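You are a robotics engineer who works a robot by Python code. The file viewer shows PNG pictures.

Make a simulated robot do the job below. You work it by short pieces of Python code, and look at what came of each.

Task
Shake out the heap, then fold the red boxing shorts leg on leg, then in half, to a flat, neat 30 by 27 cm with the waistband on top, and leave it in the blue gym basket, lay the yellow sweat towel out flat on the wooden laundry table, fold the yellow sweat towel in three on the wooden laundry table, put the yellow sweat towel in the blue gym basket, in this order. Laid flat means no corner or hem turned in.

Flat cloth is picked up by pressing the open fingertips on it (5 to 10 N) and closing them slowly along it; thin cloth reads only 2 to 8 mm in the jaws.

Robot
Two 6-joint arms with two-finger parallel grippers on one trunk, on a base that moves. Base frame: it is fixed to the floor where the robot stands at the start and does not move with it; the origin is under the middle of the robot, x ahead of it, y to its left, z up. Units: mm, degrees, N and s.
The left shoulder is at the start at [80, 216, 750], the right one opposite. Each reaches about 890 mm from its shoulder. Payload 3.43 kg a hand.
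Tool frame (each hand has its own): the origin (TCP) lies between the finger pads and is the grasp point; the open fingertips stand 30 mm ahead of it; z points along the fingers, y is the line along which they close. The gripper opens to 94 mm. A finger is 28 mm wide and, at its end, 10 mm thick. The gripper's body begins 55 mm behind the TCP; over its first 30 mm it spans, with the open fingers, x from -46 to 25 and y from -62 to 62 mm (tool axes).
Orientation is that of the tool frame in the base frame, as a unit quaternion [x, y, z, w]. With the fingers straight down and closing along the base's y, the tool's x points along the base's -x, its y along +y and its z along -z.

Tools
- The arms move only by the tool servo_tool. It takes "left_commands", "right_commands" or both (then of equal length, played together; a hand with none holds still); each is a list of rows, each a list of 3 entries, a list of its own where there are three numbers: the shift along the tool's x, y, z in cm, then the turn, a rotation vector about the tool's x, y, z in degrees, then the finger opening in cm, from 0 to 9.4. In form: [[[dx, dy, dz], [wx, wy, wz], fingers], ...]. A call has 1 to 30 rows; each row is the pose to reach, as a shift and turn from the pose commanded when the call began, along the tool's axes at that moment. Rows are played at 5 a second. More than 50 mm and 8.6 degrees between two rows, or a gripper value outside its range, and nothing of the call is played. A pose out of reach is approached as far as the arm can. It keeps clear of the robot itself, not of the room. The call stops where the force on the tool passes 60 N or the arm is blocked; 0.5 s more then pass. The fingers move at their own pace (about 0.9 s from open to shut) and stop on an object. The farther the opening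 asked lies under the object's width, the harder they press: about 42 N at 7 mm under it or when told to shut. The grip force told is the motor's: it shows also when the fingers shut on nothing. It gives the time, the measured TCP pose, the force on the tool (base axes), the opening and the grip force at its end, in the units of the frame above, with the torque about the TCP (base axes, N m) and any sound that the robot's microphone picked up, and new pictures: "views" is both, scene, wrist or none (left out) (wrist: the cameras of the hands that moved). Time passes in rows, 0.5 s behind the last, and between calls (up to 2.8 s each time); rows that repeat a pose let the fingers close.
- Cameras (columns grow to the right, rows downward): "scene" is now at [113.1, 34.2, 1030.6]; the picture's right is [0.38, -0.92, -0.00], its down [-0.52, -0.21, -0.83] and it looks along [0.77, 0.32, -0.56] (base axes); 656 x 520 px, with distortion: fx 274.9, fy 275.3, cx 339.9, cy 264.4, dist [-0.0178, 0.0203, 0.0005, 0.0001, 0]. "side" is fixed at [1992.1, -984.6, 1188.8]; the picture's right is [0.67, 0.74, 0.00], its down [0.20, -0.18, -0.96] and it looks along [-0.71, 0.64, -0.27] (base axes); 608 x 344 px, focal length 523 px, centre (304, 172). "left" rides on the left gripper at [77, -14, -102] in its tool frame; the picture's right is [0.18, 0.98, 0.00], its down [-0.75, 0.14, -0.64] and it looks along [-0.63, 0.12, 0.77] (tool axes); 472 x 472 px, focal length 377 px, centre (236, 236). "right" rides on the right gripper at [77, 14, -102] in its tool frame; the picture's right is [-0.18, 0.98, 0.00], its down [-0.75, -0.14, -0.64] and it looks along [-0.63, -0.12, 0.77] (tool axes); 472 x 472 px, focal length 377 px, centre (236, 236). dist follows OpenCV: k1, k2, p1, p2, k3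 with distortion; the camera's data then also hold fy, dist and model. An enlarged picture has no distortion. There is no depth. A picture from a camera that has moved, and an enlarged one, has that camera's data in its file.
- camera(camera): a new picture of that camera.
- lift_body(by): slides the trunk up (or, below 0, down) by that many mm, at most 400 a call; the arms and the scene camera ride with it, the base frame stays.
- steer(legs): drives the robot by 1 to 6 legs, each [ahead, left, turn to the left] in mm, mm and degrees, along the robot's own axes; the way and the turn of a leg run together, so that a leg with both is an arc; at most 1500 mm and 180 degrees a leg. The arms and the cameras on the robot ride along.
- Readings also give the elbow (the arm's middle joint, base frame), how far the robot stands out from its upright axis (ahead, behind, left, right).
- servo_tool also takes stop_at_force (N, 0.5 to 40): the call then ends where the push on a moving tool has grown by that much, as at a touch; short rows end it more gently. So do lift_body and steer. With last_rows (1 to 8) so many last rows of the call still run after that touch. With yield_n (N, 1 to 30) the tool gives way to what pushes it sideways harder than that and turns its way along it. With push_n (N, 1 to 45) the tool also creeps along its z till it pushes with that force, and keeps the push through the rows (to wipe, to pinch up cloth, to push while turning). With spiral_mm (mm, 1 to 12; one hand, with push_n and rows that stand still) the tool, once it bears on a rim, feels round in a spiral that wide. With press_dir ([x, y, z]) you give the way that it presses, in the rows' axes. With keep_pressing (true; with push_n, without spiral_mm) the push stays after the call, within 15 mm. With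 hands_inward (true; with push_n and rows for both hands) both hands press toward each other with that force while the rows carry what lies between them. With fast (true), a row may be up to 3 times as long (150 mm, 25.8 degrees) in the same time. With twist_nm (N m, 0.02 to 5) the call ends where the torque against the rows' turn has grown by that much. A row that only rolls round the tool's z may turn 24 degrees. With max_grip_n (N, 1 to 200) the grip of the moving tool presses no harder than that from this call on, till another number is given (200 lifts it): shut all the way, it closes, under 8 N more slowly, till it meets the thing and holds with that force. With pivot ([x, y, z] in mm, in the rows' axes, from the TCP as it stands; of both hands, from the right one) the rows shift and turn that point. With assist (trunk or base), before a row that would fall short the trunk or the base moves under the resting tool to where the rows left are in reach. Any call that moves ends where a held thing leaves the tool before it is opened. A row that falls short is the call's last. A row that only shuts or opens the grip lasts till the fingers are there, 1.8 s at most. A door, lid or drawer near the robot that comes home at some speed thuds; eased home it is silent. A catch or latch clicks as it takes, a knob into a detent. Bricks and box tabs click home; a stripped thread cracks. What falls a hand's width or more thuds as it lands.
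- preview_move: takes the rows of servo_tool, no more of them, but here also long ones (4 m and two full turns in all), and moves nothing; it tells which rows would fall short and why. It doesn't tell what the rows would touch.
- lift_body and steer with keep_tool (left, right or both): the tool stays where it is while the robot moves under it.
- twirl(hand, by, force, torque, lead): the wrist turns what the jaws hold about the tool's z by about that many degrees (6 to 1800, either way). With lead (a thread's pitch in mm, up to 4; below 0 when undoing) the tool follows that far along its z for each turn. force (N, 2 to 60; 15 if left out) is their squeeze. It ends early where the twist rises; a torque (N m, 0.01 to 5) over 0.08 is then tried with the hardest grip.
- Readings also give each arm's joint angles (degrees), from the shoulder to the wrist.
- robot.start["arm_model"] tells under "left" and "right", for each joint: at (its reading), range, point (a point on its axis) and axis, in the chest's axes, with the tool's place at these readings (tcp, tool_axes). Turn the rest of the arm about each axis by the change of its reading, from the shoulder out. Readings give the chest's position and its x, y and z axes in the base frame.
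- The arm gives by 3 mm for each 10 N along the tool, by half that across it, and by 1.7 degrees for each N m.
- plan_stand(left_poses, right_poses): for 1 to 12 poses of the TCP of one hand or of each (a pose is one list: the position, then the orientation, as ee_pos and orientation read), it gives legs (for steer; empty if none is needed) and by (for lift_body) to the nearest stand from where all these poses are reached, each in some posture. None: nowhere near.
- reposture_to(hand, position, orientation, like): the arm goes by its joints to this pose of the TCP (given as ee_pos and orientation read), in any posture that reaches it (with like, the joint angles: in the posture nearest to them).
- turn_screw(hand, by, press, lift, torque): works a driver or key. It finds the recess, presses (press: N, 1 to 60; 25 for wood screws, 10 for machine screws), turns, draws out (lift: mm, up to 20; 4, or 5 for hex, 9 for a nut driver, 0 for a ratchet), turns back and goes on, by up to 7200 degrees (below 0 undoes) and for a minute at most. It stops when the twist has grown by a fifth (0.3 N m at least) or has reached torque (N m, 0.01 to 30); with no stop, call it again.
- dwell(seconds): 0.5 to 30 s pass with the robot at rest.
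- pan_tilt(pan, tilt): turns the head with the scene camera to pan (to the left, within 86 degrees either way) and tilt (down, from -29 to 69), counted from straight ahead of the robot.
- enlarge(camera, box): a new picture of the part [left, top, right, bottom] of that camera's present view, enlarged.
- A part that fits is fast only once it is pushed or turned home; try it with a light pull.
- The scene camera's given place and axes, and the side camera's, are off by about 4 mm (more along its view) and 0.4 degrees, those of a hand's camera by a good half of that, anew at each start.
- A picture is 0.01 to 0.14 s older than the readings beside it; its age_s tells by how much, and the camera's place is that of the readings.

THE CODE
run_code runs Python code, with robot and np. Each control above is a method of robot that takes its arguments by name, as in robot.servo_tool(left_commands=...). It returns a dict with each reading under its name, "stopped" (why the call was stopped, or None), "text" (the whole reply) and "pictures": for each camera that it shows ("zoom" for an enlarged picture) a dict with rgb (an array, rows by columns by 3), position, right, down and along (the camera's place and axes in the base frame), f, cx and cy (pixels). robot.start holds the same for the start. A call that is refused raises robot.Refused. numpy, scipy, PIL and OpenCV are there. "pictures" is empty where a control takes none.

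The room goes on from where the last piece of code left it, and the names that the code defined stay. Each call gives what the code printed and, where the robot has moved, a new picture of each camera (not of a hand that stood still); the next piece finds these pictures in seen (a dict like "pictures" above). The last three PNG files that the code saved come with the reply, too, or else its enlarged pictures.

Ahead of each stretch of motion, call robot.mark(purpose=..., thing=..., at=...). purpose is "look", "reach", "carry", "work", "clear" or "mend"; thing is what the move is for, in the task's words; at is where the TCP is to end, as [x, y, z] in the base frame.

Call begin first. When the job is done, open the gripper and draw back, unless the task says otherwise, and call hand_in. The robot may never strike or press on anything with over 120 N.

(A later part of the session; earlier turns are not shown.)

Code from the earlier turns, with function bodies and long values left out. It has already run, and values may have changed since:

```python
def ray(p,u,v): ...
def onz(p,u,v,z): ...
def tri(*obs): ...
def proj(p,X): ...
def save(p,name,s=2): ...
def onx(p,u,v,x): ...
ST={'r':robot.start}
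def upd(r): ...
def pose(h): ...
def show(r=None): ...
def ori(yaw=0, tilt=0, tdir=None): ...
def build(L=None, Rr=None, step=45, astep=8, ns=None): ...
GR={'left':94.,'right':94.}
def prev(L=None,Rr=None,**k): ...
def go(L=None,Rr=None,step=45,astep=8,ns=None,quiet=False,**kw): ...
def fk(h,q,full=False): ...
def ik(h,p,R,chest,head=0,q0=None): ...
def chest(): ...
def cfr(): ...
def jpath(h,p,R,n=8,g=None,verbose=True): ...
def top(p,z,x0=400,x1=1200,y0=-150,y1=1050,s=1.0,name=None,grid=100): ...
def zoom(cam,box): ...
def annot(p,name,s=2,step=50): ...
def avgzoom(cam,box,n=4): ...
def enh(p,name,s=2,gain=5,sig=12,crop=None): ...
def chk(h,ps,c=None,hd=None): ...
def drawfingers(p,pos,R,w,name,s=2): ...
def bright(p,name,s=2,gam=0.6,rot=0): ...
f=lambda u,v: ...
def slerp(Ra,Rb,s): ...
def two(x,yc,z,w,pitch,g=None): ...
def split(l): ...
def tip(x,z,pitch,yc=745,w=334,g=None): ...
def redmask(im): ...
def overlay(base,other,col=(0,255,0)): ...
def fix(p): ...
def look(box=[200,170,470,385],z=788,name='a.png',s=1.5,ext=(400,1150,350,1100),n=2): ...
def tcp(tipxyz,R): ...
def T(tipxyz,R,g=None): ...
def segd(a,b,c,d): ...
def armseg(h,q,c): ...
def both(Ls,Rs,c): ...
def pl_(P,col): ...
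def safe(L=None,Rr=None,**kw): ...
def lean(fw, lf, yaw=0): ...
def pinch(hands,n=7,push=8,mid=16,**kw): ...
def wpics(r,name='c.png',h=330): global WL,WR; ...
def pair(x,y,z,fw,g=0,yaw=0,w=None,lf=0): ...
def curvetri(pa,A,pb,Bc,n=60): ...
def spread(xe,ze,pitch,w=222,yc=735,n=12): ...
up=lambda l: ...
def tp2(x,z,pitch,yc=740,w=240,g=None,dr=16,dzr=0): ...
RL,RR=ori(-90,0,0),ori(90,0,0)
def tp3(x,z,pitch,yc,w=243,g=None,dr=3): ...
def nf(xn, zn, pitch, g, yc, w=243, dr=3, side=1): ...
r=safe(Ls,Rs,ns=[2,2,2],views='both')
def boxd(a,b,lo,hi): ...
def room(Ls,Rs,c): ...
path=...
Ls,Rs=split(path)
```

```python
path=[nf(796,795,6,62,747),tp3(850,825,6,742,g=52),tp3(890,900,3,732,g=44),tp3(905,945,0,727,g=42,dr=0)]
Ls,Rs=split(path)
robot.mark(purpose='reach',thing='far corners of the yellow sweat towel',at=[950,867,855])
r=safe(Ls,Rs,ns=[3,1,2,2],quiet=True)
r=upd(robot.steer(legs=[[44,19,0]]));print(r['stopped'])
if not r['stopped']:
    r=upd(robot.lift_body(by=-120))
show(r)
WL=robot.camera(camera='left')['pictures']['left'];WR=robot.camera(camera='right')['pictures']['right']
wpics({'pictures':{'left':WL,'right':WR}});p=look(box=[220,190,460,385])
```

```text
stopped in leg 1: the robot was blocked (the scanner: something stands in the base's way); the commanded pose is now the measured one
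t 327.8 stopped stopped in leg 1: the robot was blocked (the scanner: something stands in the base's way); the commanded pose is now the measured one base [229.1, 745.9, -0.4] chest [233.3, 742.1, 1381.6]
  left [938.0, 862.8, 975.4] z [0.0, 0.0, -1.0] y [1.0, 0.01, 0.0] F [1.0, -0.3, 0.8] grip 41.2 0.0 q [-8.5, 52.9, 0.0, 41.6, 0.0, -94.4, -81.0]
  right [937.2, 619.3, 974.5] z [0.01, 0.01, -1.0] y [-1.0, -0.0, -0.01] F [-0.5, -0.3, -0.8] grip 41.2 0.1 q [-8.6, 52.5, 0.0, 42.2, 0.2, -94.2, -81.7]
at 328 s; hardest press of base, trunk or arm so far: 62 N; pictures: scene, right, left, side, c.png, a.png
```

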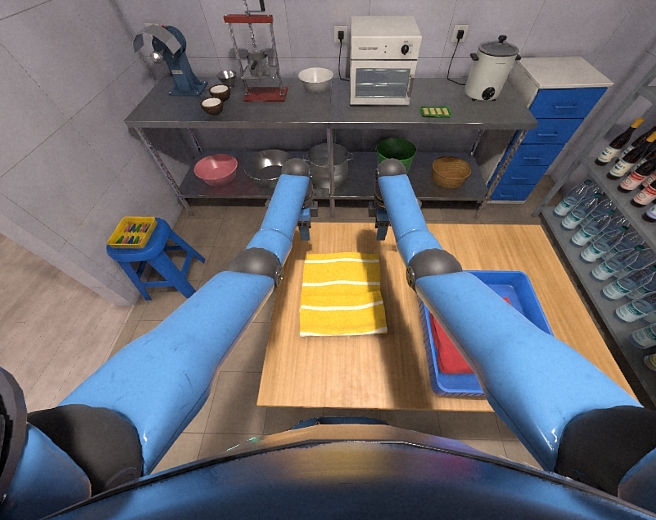

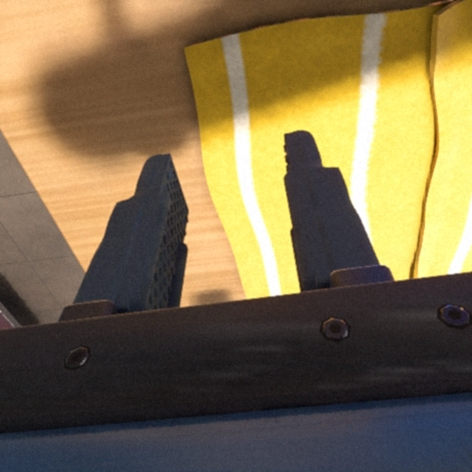

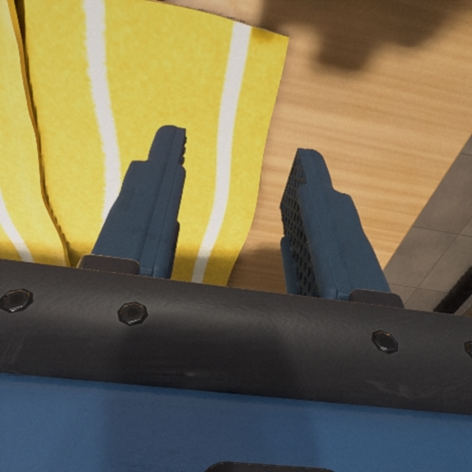

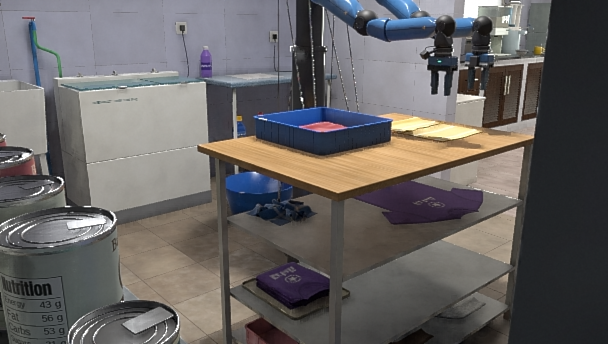

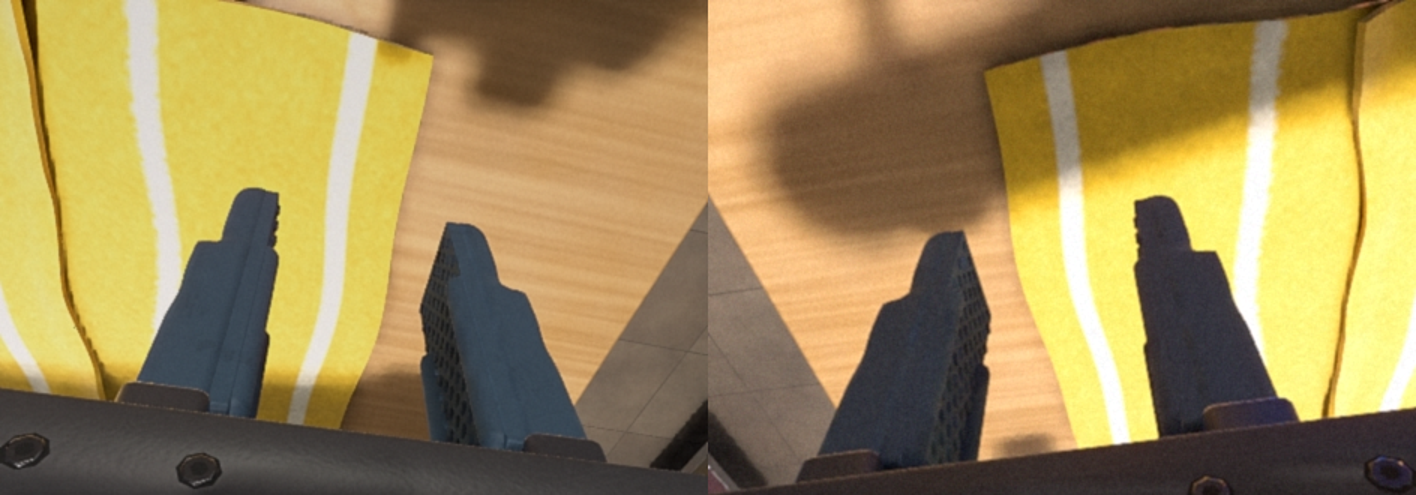

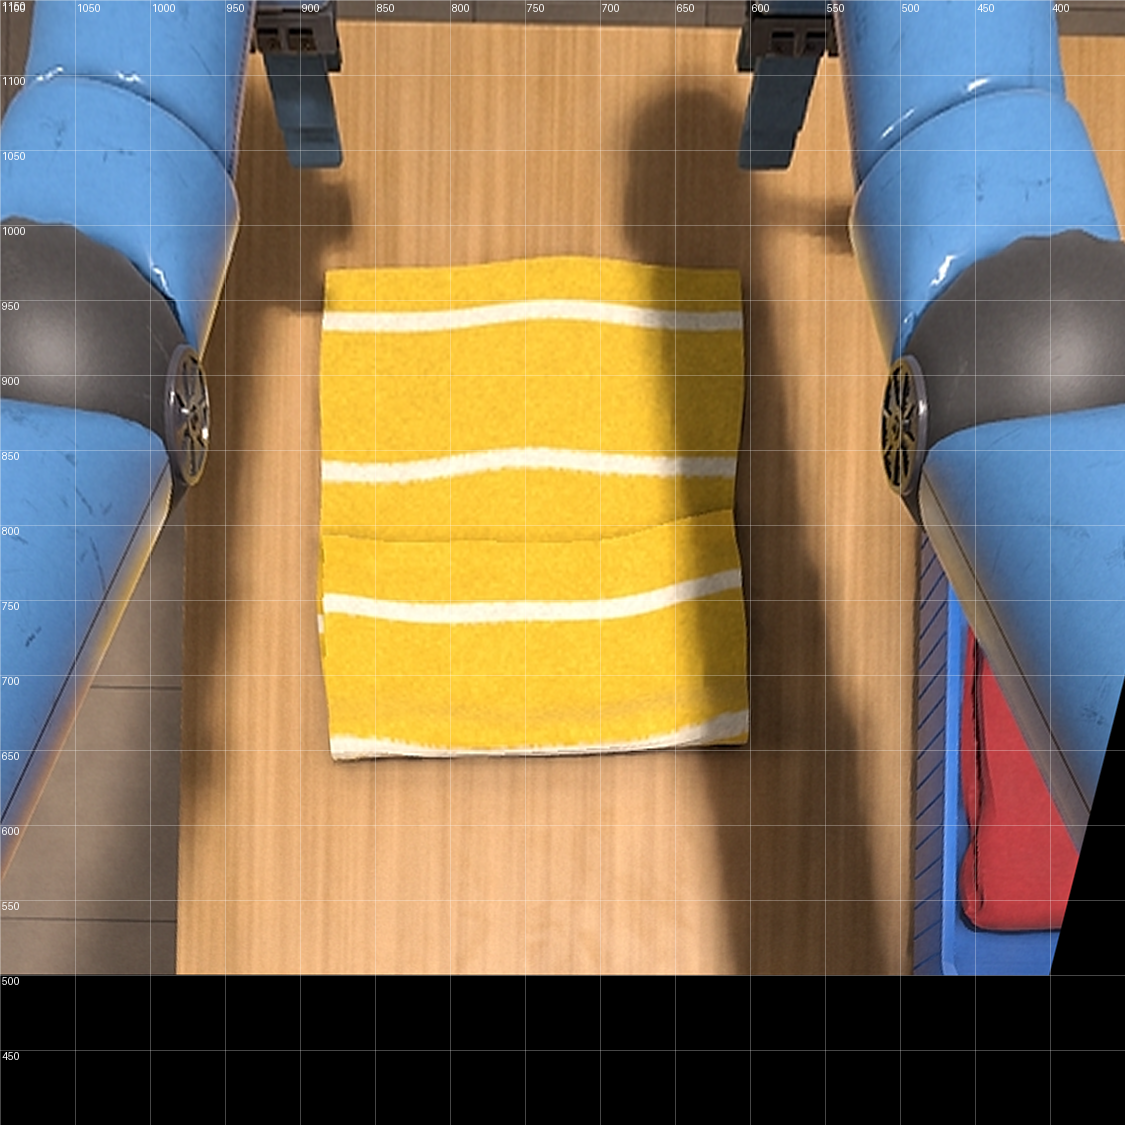

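```python
upd(robot.dwell(seconds=0.5));show()
WL=robot.camera(camera='left')['pictures']['left'];WR=robot.camera(camera='right')['pictures']['right']
for uv in[(289,37),(282,75),(272,120),(260,200)]:print('L',onz(WL,*uv,787).round())
for uv in[(185,47),(192,90),(202,160)]:print('R',onz(WR,*uv,787).round())
path=[tp3(951,783,0,745,dr=0),tp3(945,820,5,745),tp3(900,870,15,745),tp3(860,880,18,745),tp3(820,880,22,743),tp3(780,870,28,743),tp3(740,855,38,741),tp3(700,825,50,740),tp3(688,808,50,740),tp3(660,808,45,740)]
Ls,Rs=split(path)
c0=chest()[0]
for cz in(1245,1225):print(cz);room(Ls,Rs,np.array([c0[0],c0[1],cz]))
```

```text
t 328.3 stopped None base [229.1, 745.9, -0.4] chest [233.3, 742.0, 1381.6]
  left [938.0, 862.8, 975.4] z [0.0, 0.0, -1.0] y [1.0, 0.01, 0.0] F [1.1, -0.5, 0.9] grip 41.2 0.0 q [-8.5, 52.9, 0.0, 41.6, 0.0, -94.4, -81.0]
  right [937.1, 619.3, 974.6] z [0.01, 0.01, -1.0] y [-1.0, -0.0, -0.01] F [-0.5, -0.4, -0.7] grip 41.2 0.0 q [-8.6, 52.5, 0.0, 42.2, 0.2, -94.2, -81.7]
L [971. 885. 787.]
L [973. 859. 787.]
L [975. 824. 787.]
L [983. 747. 787.]
R [973. 604. 787.]
R [976. 634. 787.]
R [983. 693. 787.]
1245
[951. 866. 813.] L [ -8.  62.  18.   0. -80. -82.] 0 R [ -9.  65.  13.  -0. -77. -81.] 0 table [35, 35] basket [329, 109]
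[942. 866. 850.] L [ -8.  49.  50.  -1. -95. -82.] 0 R [ -9.  50.  48.  -1. -94. -81.] 0 table [72, 72] basket [328, 108]
[892. 866. 899.] L [ -10.   35.   84.   -3. -105.  -81.] 0 R [ -10.   36.   83.   -3. -105.  -81.] 0 table [119, 119] basket [327, 73]
[851. 866. 909.] L [ -11.   29.   98.   -4. -109.  -81.] 0 R [ -12.   29.   97.   -4. -108.  -80.] 0 table [103, 105] basket [328, 50]
[809. 864. 908.] L [ -13.   21.  110.   -5. -109.  -80.] 0 R [ -13.   21.  109.   -5. -109.  -80.] 0 table [79, 80] basket [325, 28]
[766. 864. 896.] L [ -15.   11.  120.   -7. -104.  -79.] 0 R [ -15.   11.  120.   -7. -104.  -79.] 0 table [60, 60] basket [322, 25]
[722. 862. 879.] L [-19.  -3. 129. -11. -90. -75.] 0 R [-18.  -2. 129. -11. -90. -76.] 0 table [88, 88] basket [316, 60]
[677. 862. 844.] L [-25. -18. 131. -21. -67. -65.] 0 R [-24. -18. 131. -20. -66. -66.] 0 table [45, 45] basket [310, 68]
[665. 862. 827.] L [-26. -21. 129. -22. -63. -62.] 0 R [-25. -21. 129. -21. -63. -63.] 0 table [28, 28] basket [310, 67]
[639. 862. 829.] L [-28. -23. 133. -21. -70. -62.] 0 R [-27. -23. 133. -20. -70. -64.] 0 table [34, 34] basket [310, 67]
1225
[951. 866. 813.] L [ -8.  59.  29.   0. -88. -82.] 0 R [ -9.  59.  28.  -0. -87. -81.] 0 table [35, 35] basket [329, 109]
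[942. 866. 850.] L [ -8.  50.  53.  -1. -98. -82.] 0 R [ -9.  51.  51.  -1. -97. -81.] 0 table [72, 72] basket [328, 108]
[892. 866. 899.] L [ -10.   37.   86.   -3. -108.  -81.] 0 R [ -10.   37.   85.   -3. -107.  -81.] 0 table [116, 119] basket [327, 62]
[851. 866. 909.] L [ -11.   30.   99.   -4. -112.  -81.] 0 R [ -12.   31.   98.   -4. -111.  -80.] 0 table [89, 92] basket [328, 41]
[809. 864. 908.] L [ -13.   23.  111.   -5. -112.  -80.] 0 R [ -13.   23.  110.   -5. -112.  -80.] 0 table [64, 65] basket [325, 22]
[766. 864. 896.] L [ -15.   13.  122.   -7. -107.  -79.] 0 R [ -15.   13.  121.   -7. -107.  -79.] 0 table [41, 42] basket [322, 15]
[722. 862. 879.] L [-19.  -1. 131. -11. -94. -76.] 0 R [-18.  -0. 131. -11. -94. -76.] 0 table [72, 71] basket [316, 49]
[677. 862. 844.] L [-25. -17. 134. -20. -70. -66.] 0 R [-24. -17. 134. -19. -70. -67.] 0 table [45, 45] basket [310, 68]
[665. 862. 827.] L [-26. -20. 133. -22. -67. -64.] 0 R [-25. -20. 133. -21. -67. -65.] 0 table [28, 28] basket [310, 67]
[639. 862. 829.] L [-28. -22. 136. -20. -74. -64.] 0 R [-27. -21. 136. -19. -74. -65.] 0 table [34, 34] basket [310, 67]
at 328 s; hardest press of base, trunk or arm so far: 62 N; pictures: scene, side
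```

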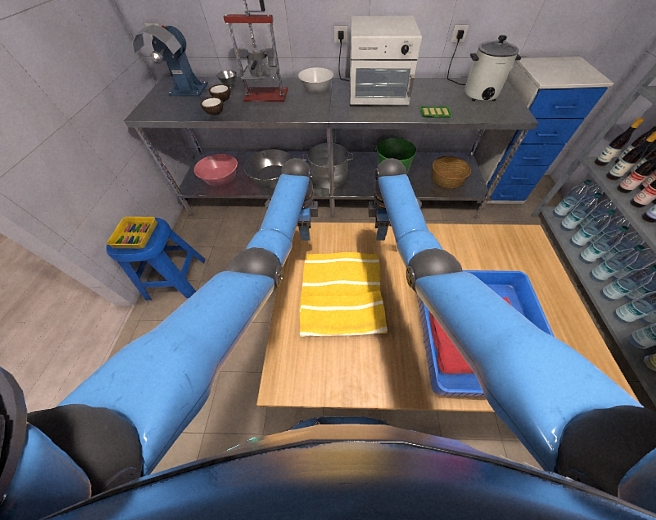

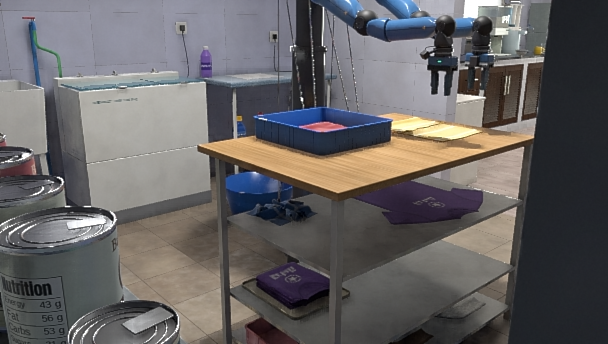

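```python
robot.mark(purpose='reach',thing='far corners of the yellow sweat towel',at=[955,868,813])
r=safe([([955,868,981],RL,42)],[([957.5,621,981],RR,42)],step=12,quiet=True)
r=upd(robot.lift_body(by=-154));show(r)
pl,_=pose('left');pr,_=pose('right')
prev([([955,868,806],RL,42)],[([957.5,621,806],RR,42)],step=5)
```

```text
t 331.7 stopped None base [229.1, 745.9, -0.4] chest [232.8, 742.1, 1227.8]
  left [954.5, 867.7, 828.2] z [0.0, 0.0, -1.0] y [1.0, 0.0, 0.0] F [1.5, -0.1, 0.1] grip 41.2 0.1 q [-7.8, 59.1, 0.0, 30.3, 0.0, -89.3, -82.1]
  right [957.4, 621.0, 828.2] z [0.0, -0.0, -1.0] y [-1.0, -0.0, 0.0] F [0.3, -1.3, -2.1] grip 41.2 0.0 q [-8.6, 62.4, 0.0, 23.5, -0.2, -86.0, -81.7]
rows 5
right hand would fall short: row 5 (row 5: the arm is stretched; short by 5.0 mm and 0.0 degrees; the last pose is in reach with the trunk moved by -50.0 mm; with assist the robot looks for a place from which the rows are in reach)
at 332 s; hardest press of base, trunk or arm so far: 62 N; pictures: scene, right, left, side
```

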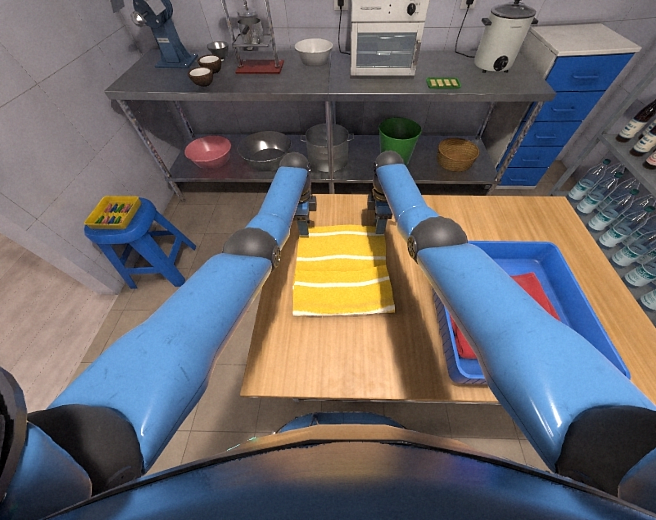

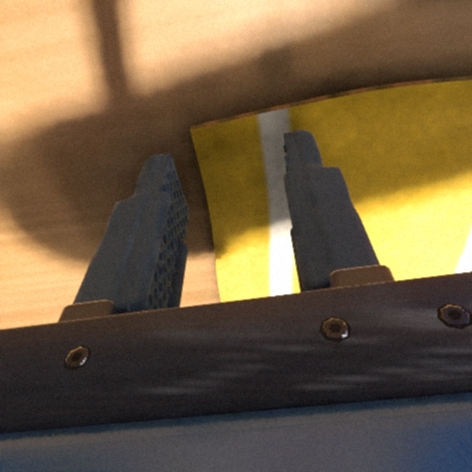

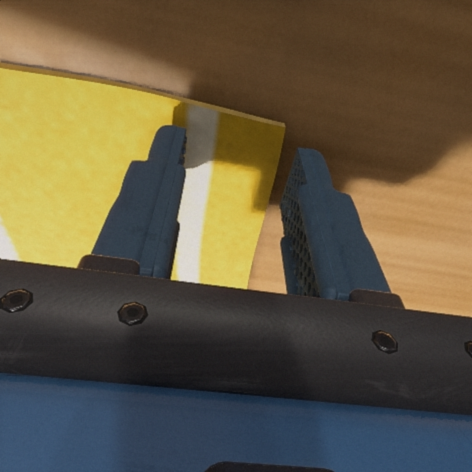

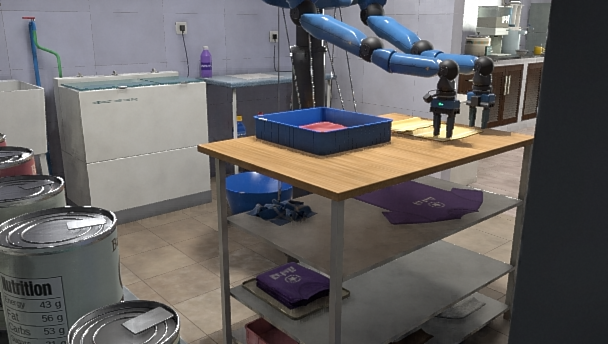

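```python
WL,WR=seen['left'],seen['right']
el=[onz(WL,*uv,787) for uv in[(285,124),(275,172),(264,222)]];er=[onz(WR,*uv,787) for uv in[(191,128),(201,175),(211,222)]]
print(np.round(el,1),np.round(er,1))
if el[1][0]<954.5+20.6-1 and er[1][0]<957.4+20.6-1:
    r=upd(robot.lift_body(by=-20,stop_at_force=6));show(r)
    wpics({'pictures':{h:robot.camera(camera=h)['pictures'][h] for h in('left','right')}})
```

```text
[[970.6 886.4 787. ]
 [972.1 864.4 787. ]
 [973.7 836.7 787. ]] [[972.9 602.8 787. ]
 [974.1 624.5 787. ]
 [975.6 650.5 787. ]]
t 333.6 stopped the force on the tool changed by as much as was asked; the commanded pose is now the measured one base [229.1, 745.9, -0.4] chest [232.4, 742.1, 1208.0]
  left [955.3, 867.7, 813.7] z [-0.0, 0.0, -1.0] y [1.0, 0.0, -0.0] F [1.2, -0.2, 2.5] grip 41.2 0.1 q [-7.8, 59.5, 0.0, 30.3, 0.0, -90.0, -82.1]
  right [957.8, 621.0, 813.9] z [-0.0, -0.0, -1.0] y [-1.0, -0.0, 0.0] F [-0.4, -0.8, 1.3] grip 41.6 0.1 q [-8.6, 62.6, 0.0, 24.0, -0.1, -86.9, -81.7]
at 334 s; hardest press of base, trunk or arm so far: 62 N; pictures: scene, right, left, side, c.png
```

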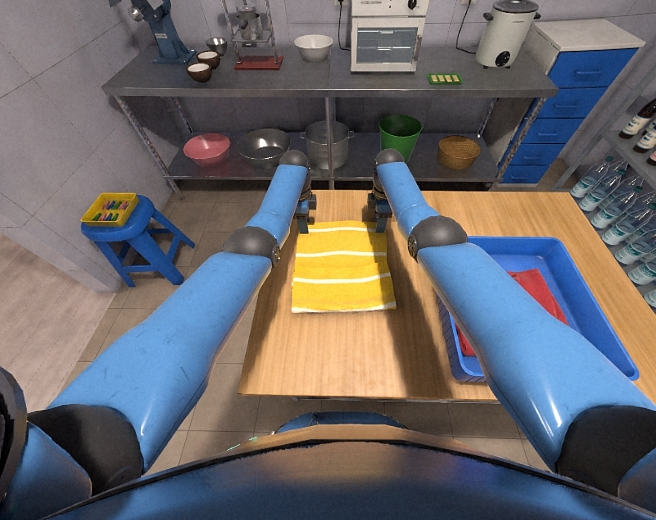

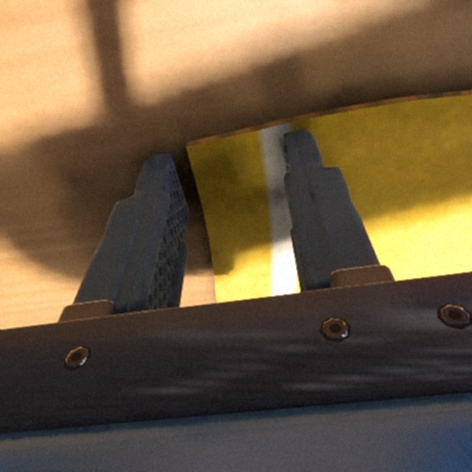

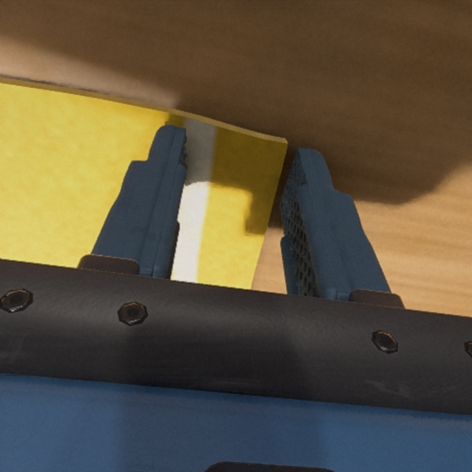

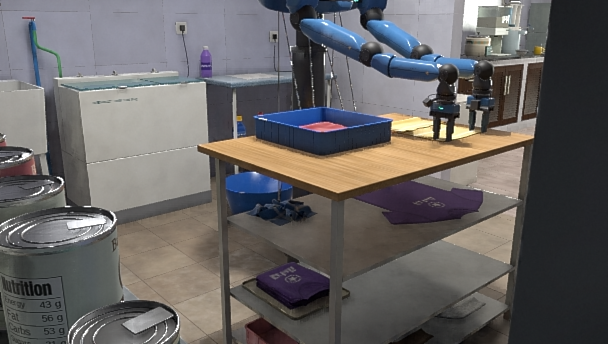

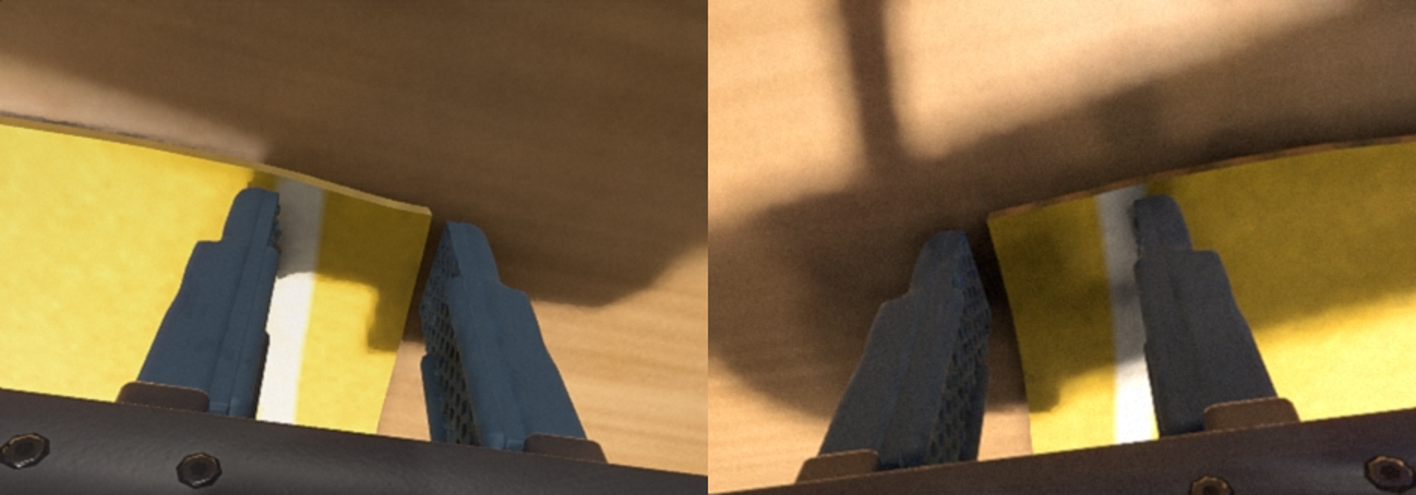

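```python
GR['left']=41.2;GR['right']=41.6
r=pinch(('left','right'),n=4,push=8,mid=20,views='wrist')
wpics(r);p=look(box=[220,190,460,385])
```

```text
t 341.6 stopped None base [229.1, 745.9, -0.4] chest [230.5, 742.2, 1208.0]
  left [954.0, 867.3, 813.0] z [0.0, -0.0, -1.0] y [1.0, -0.0, 0.0] F [-2.2, 0.3, 9.0] grip 4.4 41.7 q [-7.8, 59.4, 0.0, 30.2, 0.1, -89.6, -82.1]
  right [957.6, 621.3, 813.0] z [-0.0, -0.0, -1.0] y [-1.0, -0.0, 0.0] F [-0.1, 1.1, 7.9] grip 7.6 29.8 q [-8.5, 64.1, 0.0, 20.6, 0.1, -85.0, -81.9]
at 342 s; hardest press of base, trunk or arm so far: 62 N; pictures: scene, right, left, side, c.png, a.png
```

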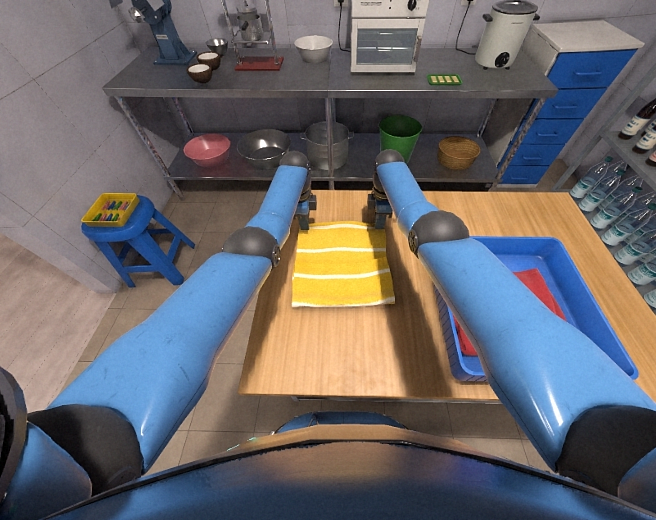

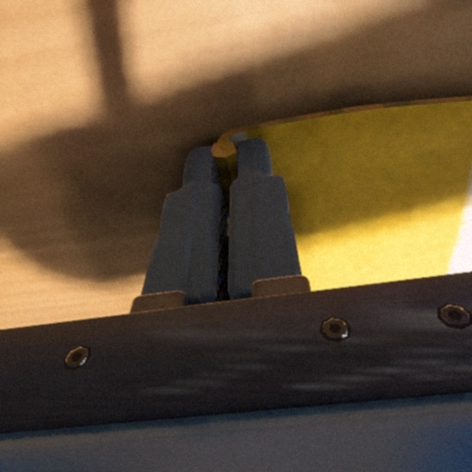

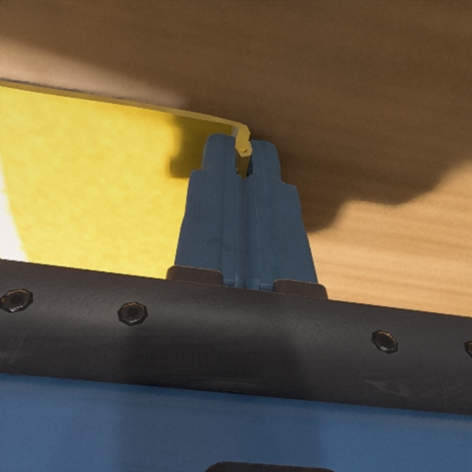

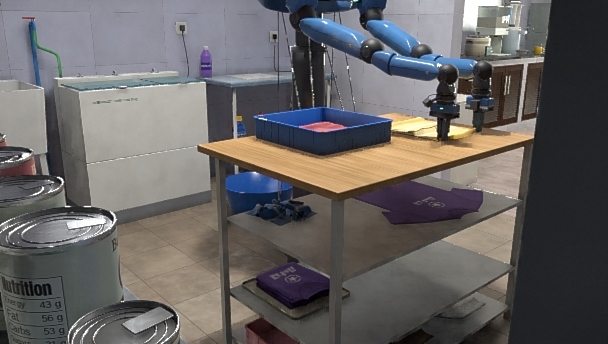

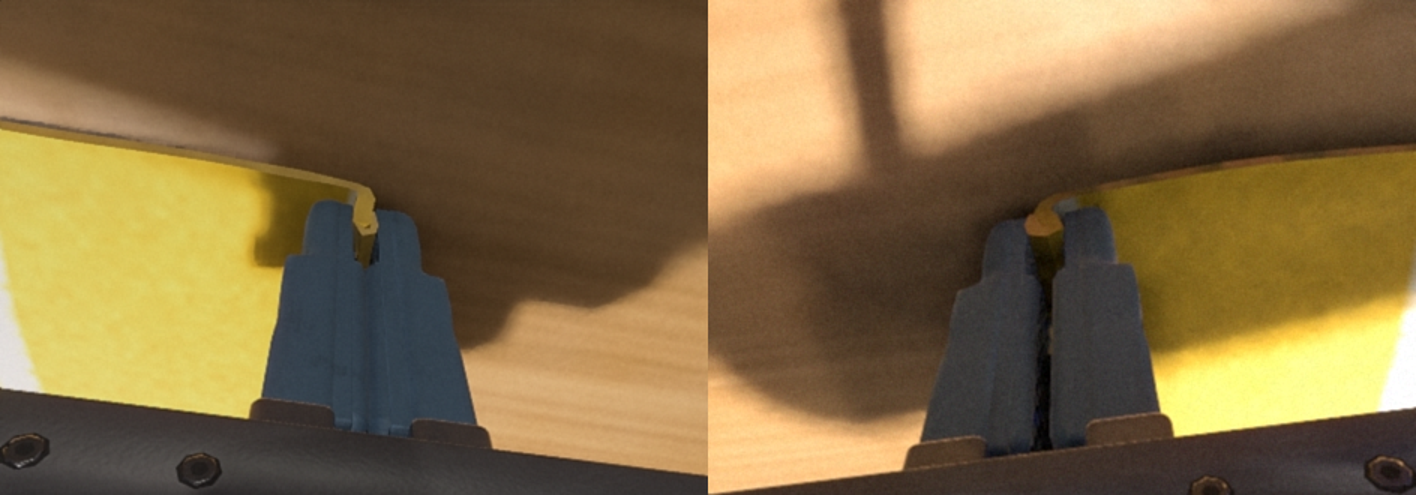

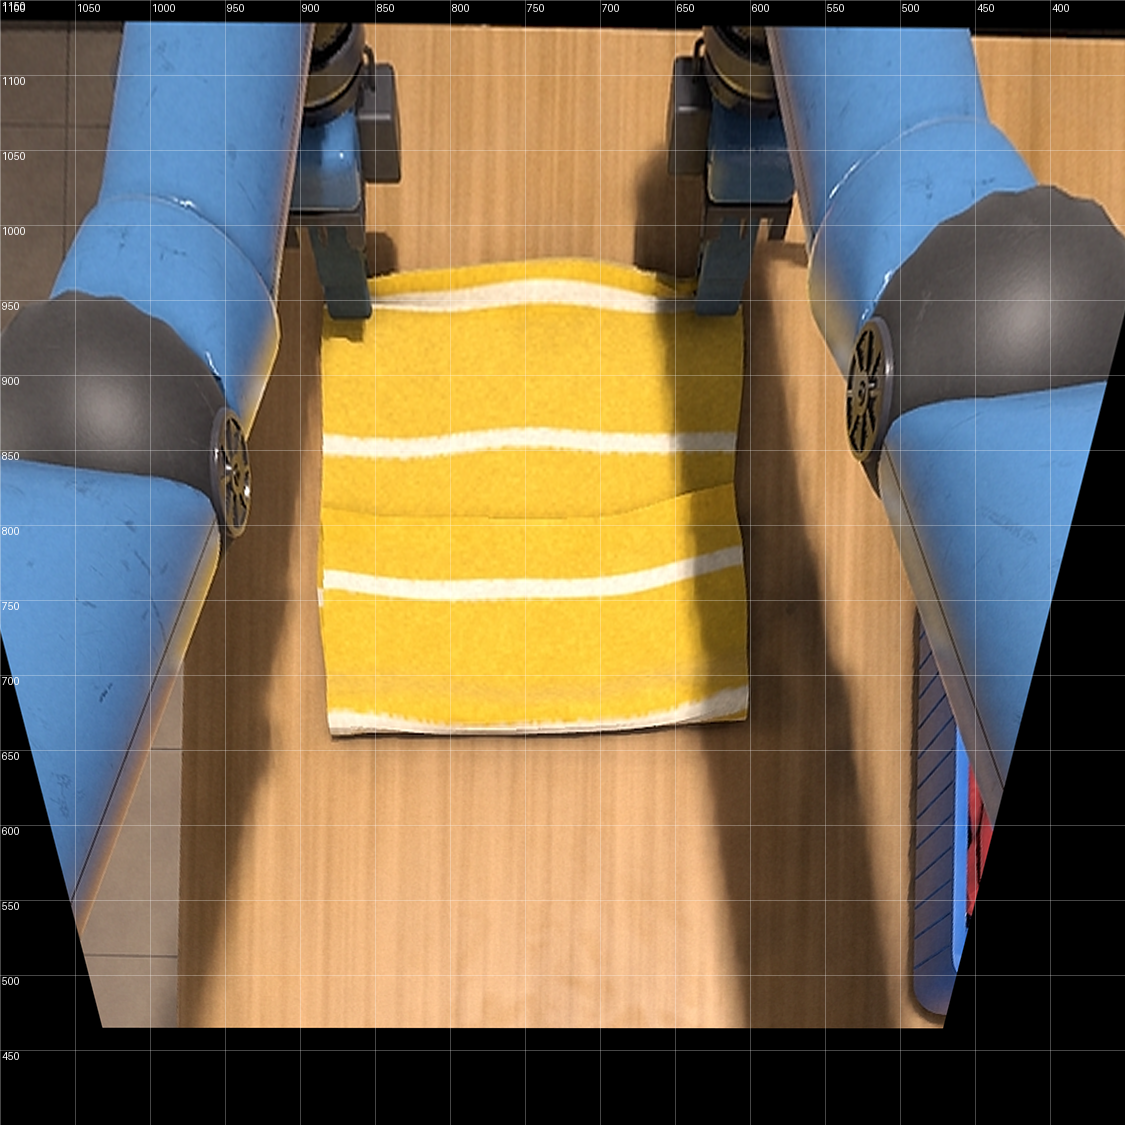

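```python
def tp4(x,z,pitch,yc,dr,g=None,w=246): return tp3(x,z,pitch,yc,w,g,dr)
path=[tp4(953,798,1,744.3,3.6),tp4(943,822,3,744.3,4),tp4(918,862,6,744,5),tp4(872,890,9,743,6)]
Ls,Rs=split(path)
robot.mark(purpose='work',thing='yellow sweat towel: fold the far third back',at=[692,863,834])
r=safe(Ls,Rs,step=24,quiet=True)
if not r['stopped']:
    r=upd(robot.lift_body(by=170,keep_tool='both'));show(r)
if not r['stopped']:
    path=[tp4(815,895,14,742,8),tp4(760,872,19,741,10),tp4(722,840,22,740,12),tp4(704,816,22,740,13),tp4(701,806,22,740,13)]
    Ls,Rs=split(path)
    r=safe(Ls,Rs,step=24,views='both')
    wpics(r);p=look(box=[220,190,460,385],z=795)
```

```text
Traceback (most recent call last):
  File "code113", line 5, in <module>
    r=safe(Ls,Rs,step=24,quiet=True)
  File "code38", line 10, in safe
    if not t.startswith('every'): raise RuntimeError(t)
                                  ^^^^^^^^^^^^^^^^^^^^^
RuntimeError: left hand would fall short: row 7, 8 (row 7: joint 5 at its end (1 is at the shoulder); short by 6.0 mm and 0.0 degrees; the last pose is in reach with the trunk moved by 50.0 mm; with assist the robot looks for a place from which the rows are in reach)
right hand would fall short: row 8 (row 8: joint 5 at its end (1 is at the shoulder); short by 16.0 mm and 1.0 degrees; the last pose is in reach with the trunk moved by 50.0 mm; with assist the robot looks for a place from which the rows are in reach)
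at 342 s; hardest press of base, trunk or arm so far: 62 N; pictures: scene, side
```

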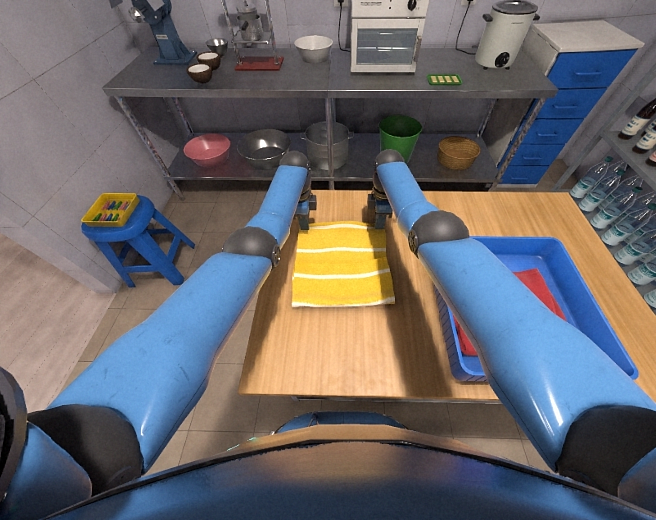

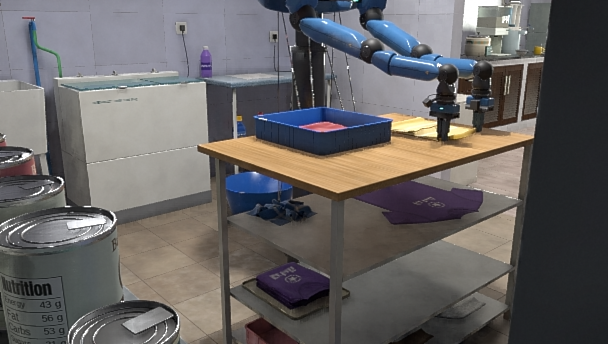

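```python
path=[tp4(953,798,1,744.3,3.6),tp4(943,822,4,744.3,4),tp4(920,855,9,744,5),tp4(895,876,14,743,6)]
Ls,Rs=split(path);room(Ls,Rs,chest()[0])
robot.mark(purpose='work',thing='yellow sweat towel: fold the far third back',at=[692,863,834])
r=safe(Ls,Rs,step=24,quiet=True)
if not r['stopped']:
    r=upd(robot.lift_body(by=170,keep_tool='both'));show(r)
if not r['stopped']:
    path=[tp4(860,892,15,742.5,7),tp4(815,895,17,742,8),tp4(760,872,20,741,10),tp4(722,840,22,740,12),tp4(704,816,22,740,13),tp4(701,806,22,740,13)]
    Ls,Rs=split(path)
    r=safe(Ls,Rs,step=24,views='both')
    wpics(r);p=look(box=[220,190,460,385],z=795)
```

```text
[952. 867. 828.] L [ -8.  57.  37.  -0. -94. -82.] 0 R [ -8.  59.  34.  -0. -92. -82.] 0 table [50, 50] basket [330, 111]
[941. 867. 852.] L [  -8.   51.   53.   -1. -101.  -82.] 0 R [  -9.   53.   51.   -1. -100.  -81.] 0 table [74, 74] basket [329, 108]
[915. 867. 885.] L [  -9.   44.   73.   -1. -108.  -82.] 0 R [  -9.   45.   71.   -2. -107.  -81.] 0 table [106, 106] basket [328, 80]
[888. 866. 905.] L [ -10.   39.   87.   -3. -112.  -81.] 0 R [ -10.   40.   85.   -3. -111.  -81.] 0 table [108, 112] basket [328, 57]
t 346.8 stopped None base [229.1, 745.9, -0.4] chest [233.2, 742.0, 1380.1]
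  left [889.5, 866.1, 899.6] z [0.24, 0.0, -0.97] y [0.97, 0.0, 0.24] F [1.5, -1.1, 0.8] grip 4.4 41.7 q [-9.7, 30.3, 0.0, 68.6, -2.5, -85.2, -80.0]
  right [894.1, 620.4, 897.5] z [0.25, -0.0, -0.97] y [-0.97, -0.0, -0.25] F [0.3, -1.1, -4.0] grip 7.2 27.4 q [-10.3, 31.3, 0.0, 66.5, -2.7, -83.8, -80.1]
t 350.6 stopped None base [229.1, 745.9, -0.4] chest [233.2, 742.0, 1380.1]
  left [690.2, 863.0, 833.8] z [0.37, -0.0, -0.93] y [0.93, 0.0, 0.37] F [1.1, -1.1, -0.3] grip 4.4 42.1 q [-17.3, -6.7, 0.0, 104.8, -6.6, -77.1, -72.3]
  right [702.3, 616.8, 835.8] z [0.37, -0.0, -0.93] y [-0.93, 0.0, -0.37] F [0.9, 0.0, -1.4] grip 7.2 26.7 q [-16.4, -4.7, 0.0, 103.2, -6.3, -77.6, -73.5]
at 351 s; hardest press of base, trunk or arm so far: 62 N; pictures: scene, right, left, side, c.png, a.png
```

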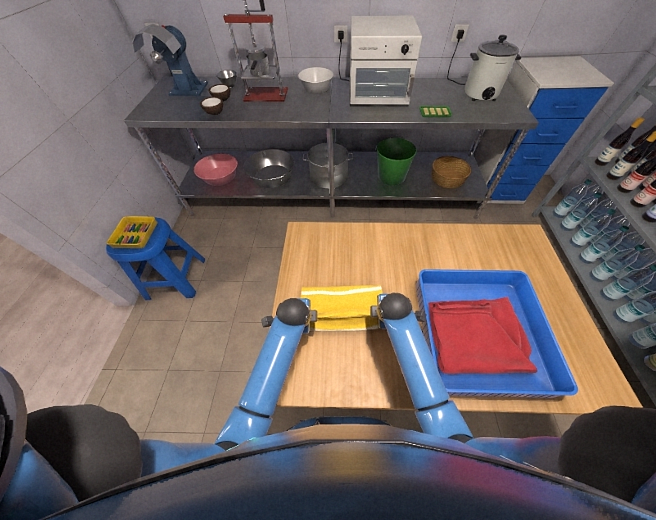

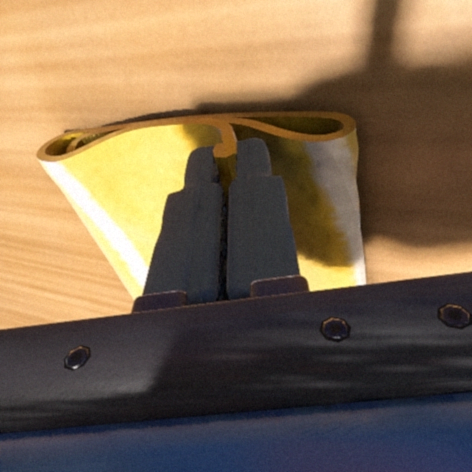

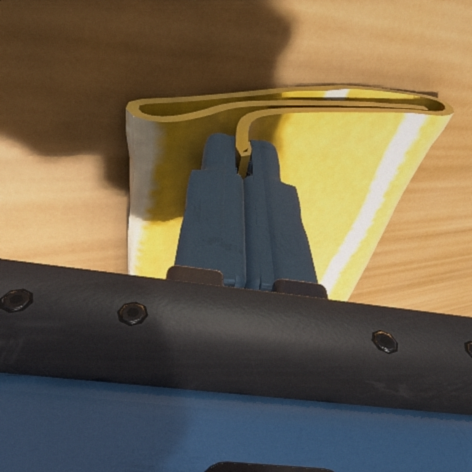

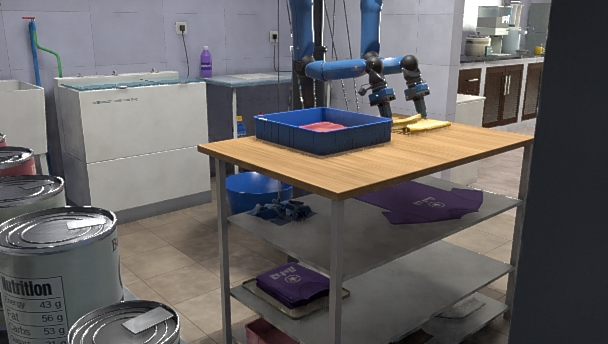

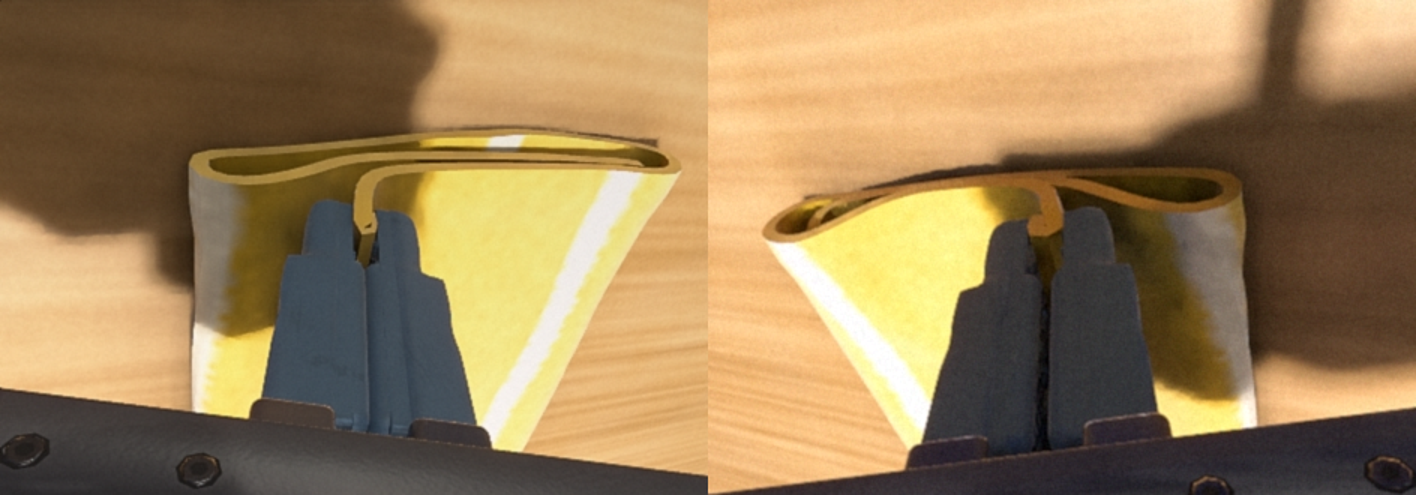

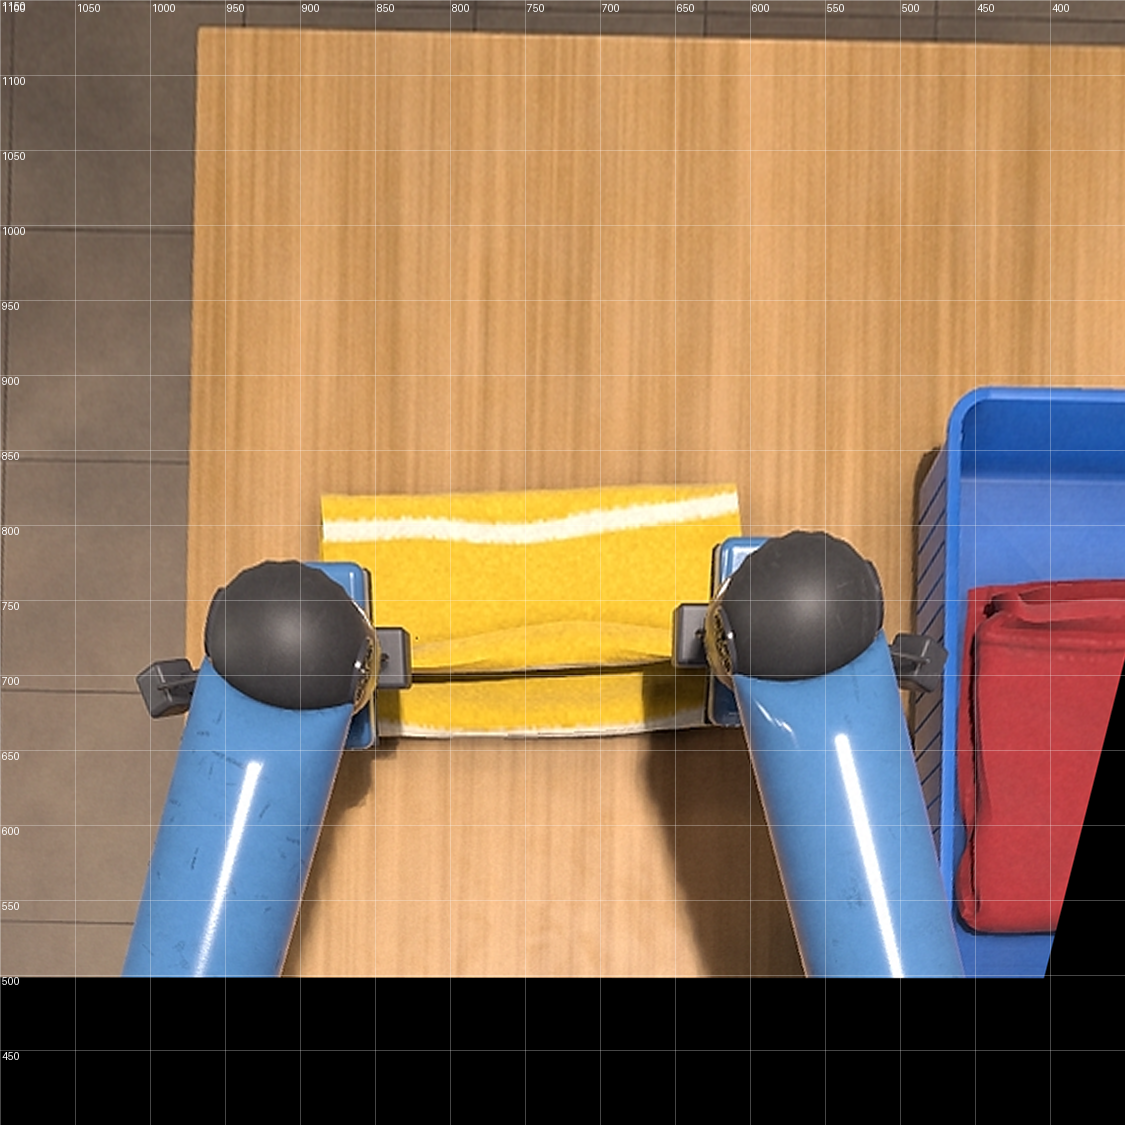

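```python
def ff(xf,zf,pitch,g): return nf(xf,zf,pitch,g,740,246,13,-1)
path=[ff(704,808,14,18),ff(704,807,2,40),ff(703,806,-5,64)]
Ls,Rs=split(path)
robot.mark(purpose='clear',thing='yellow sweat towel: far hem',at=[int(v) for v in Ls[-1][0]])
r=safe(Ls,Rs,ns=[2,2,2],views='both')
wpics(r);p=look(box=[270,250,420,365],z=795,s=2.5,ext=(580,900,540,960))
```

```text
t 352.7 stopped None base [229.1, 745.9, -0.4] chest [233.4, 742.0, 1380.1]
  left [674.2, 862.6, 839.3] z [-0.09, 0.0, -1.0] y [1.0, 0.0, -0.09] F [1.7, 0.9, 0.4] grip 64.4 0.1 q [-14.0, 5.4, 0.0, 95.1, 1.1, -105.2, -75.6]
  right [686.6, 617.1, 838.3] z [-0.09, 0.0, -1.0] y [-1.0, 0.0, 0.09] F [1.4, 0.5, -1.6] grip 64.0 0.1 q [-13.2, 7.4, 0.0, 92.4, 1.2, -104.7, -76.7]
at 353 s; hardest press of base, trunk or arm so far: 62 N; pictures: scene, right, left, side, c.png, a.png
```

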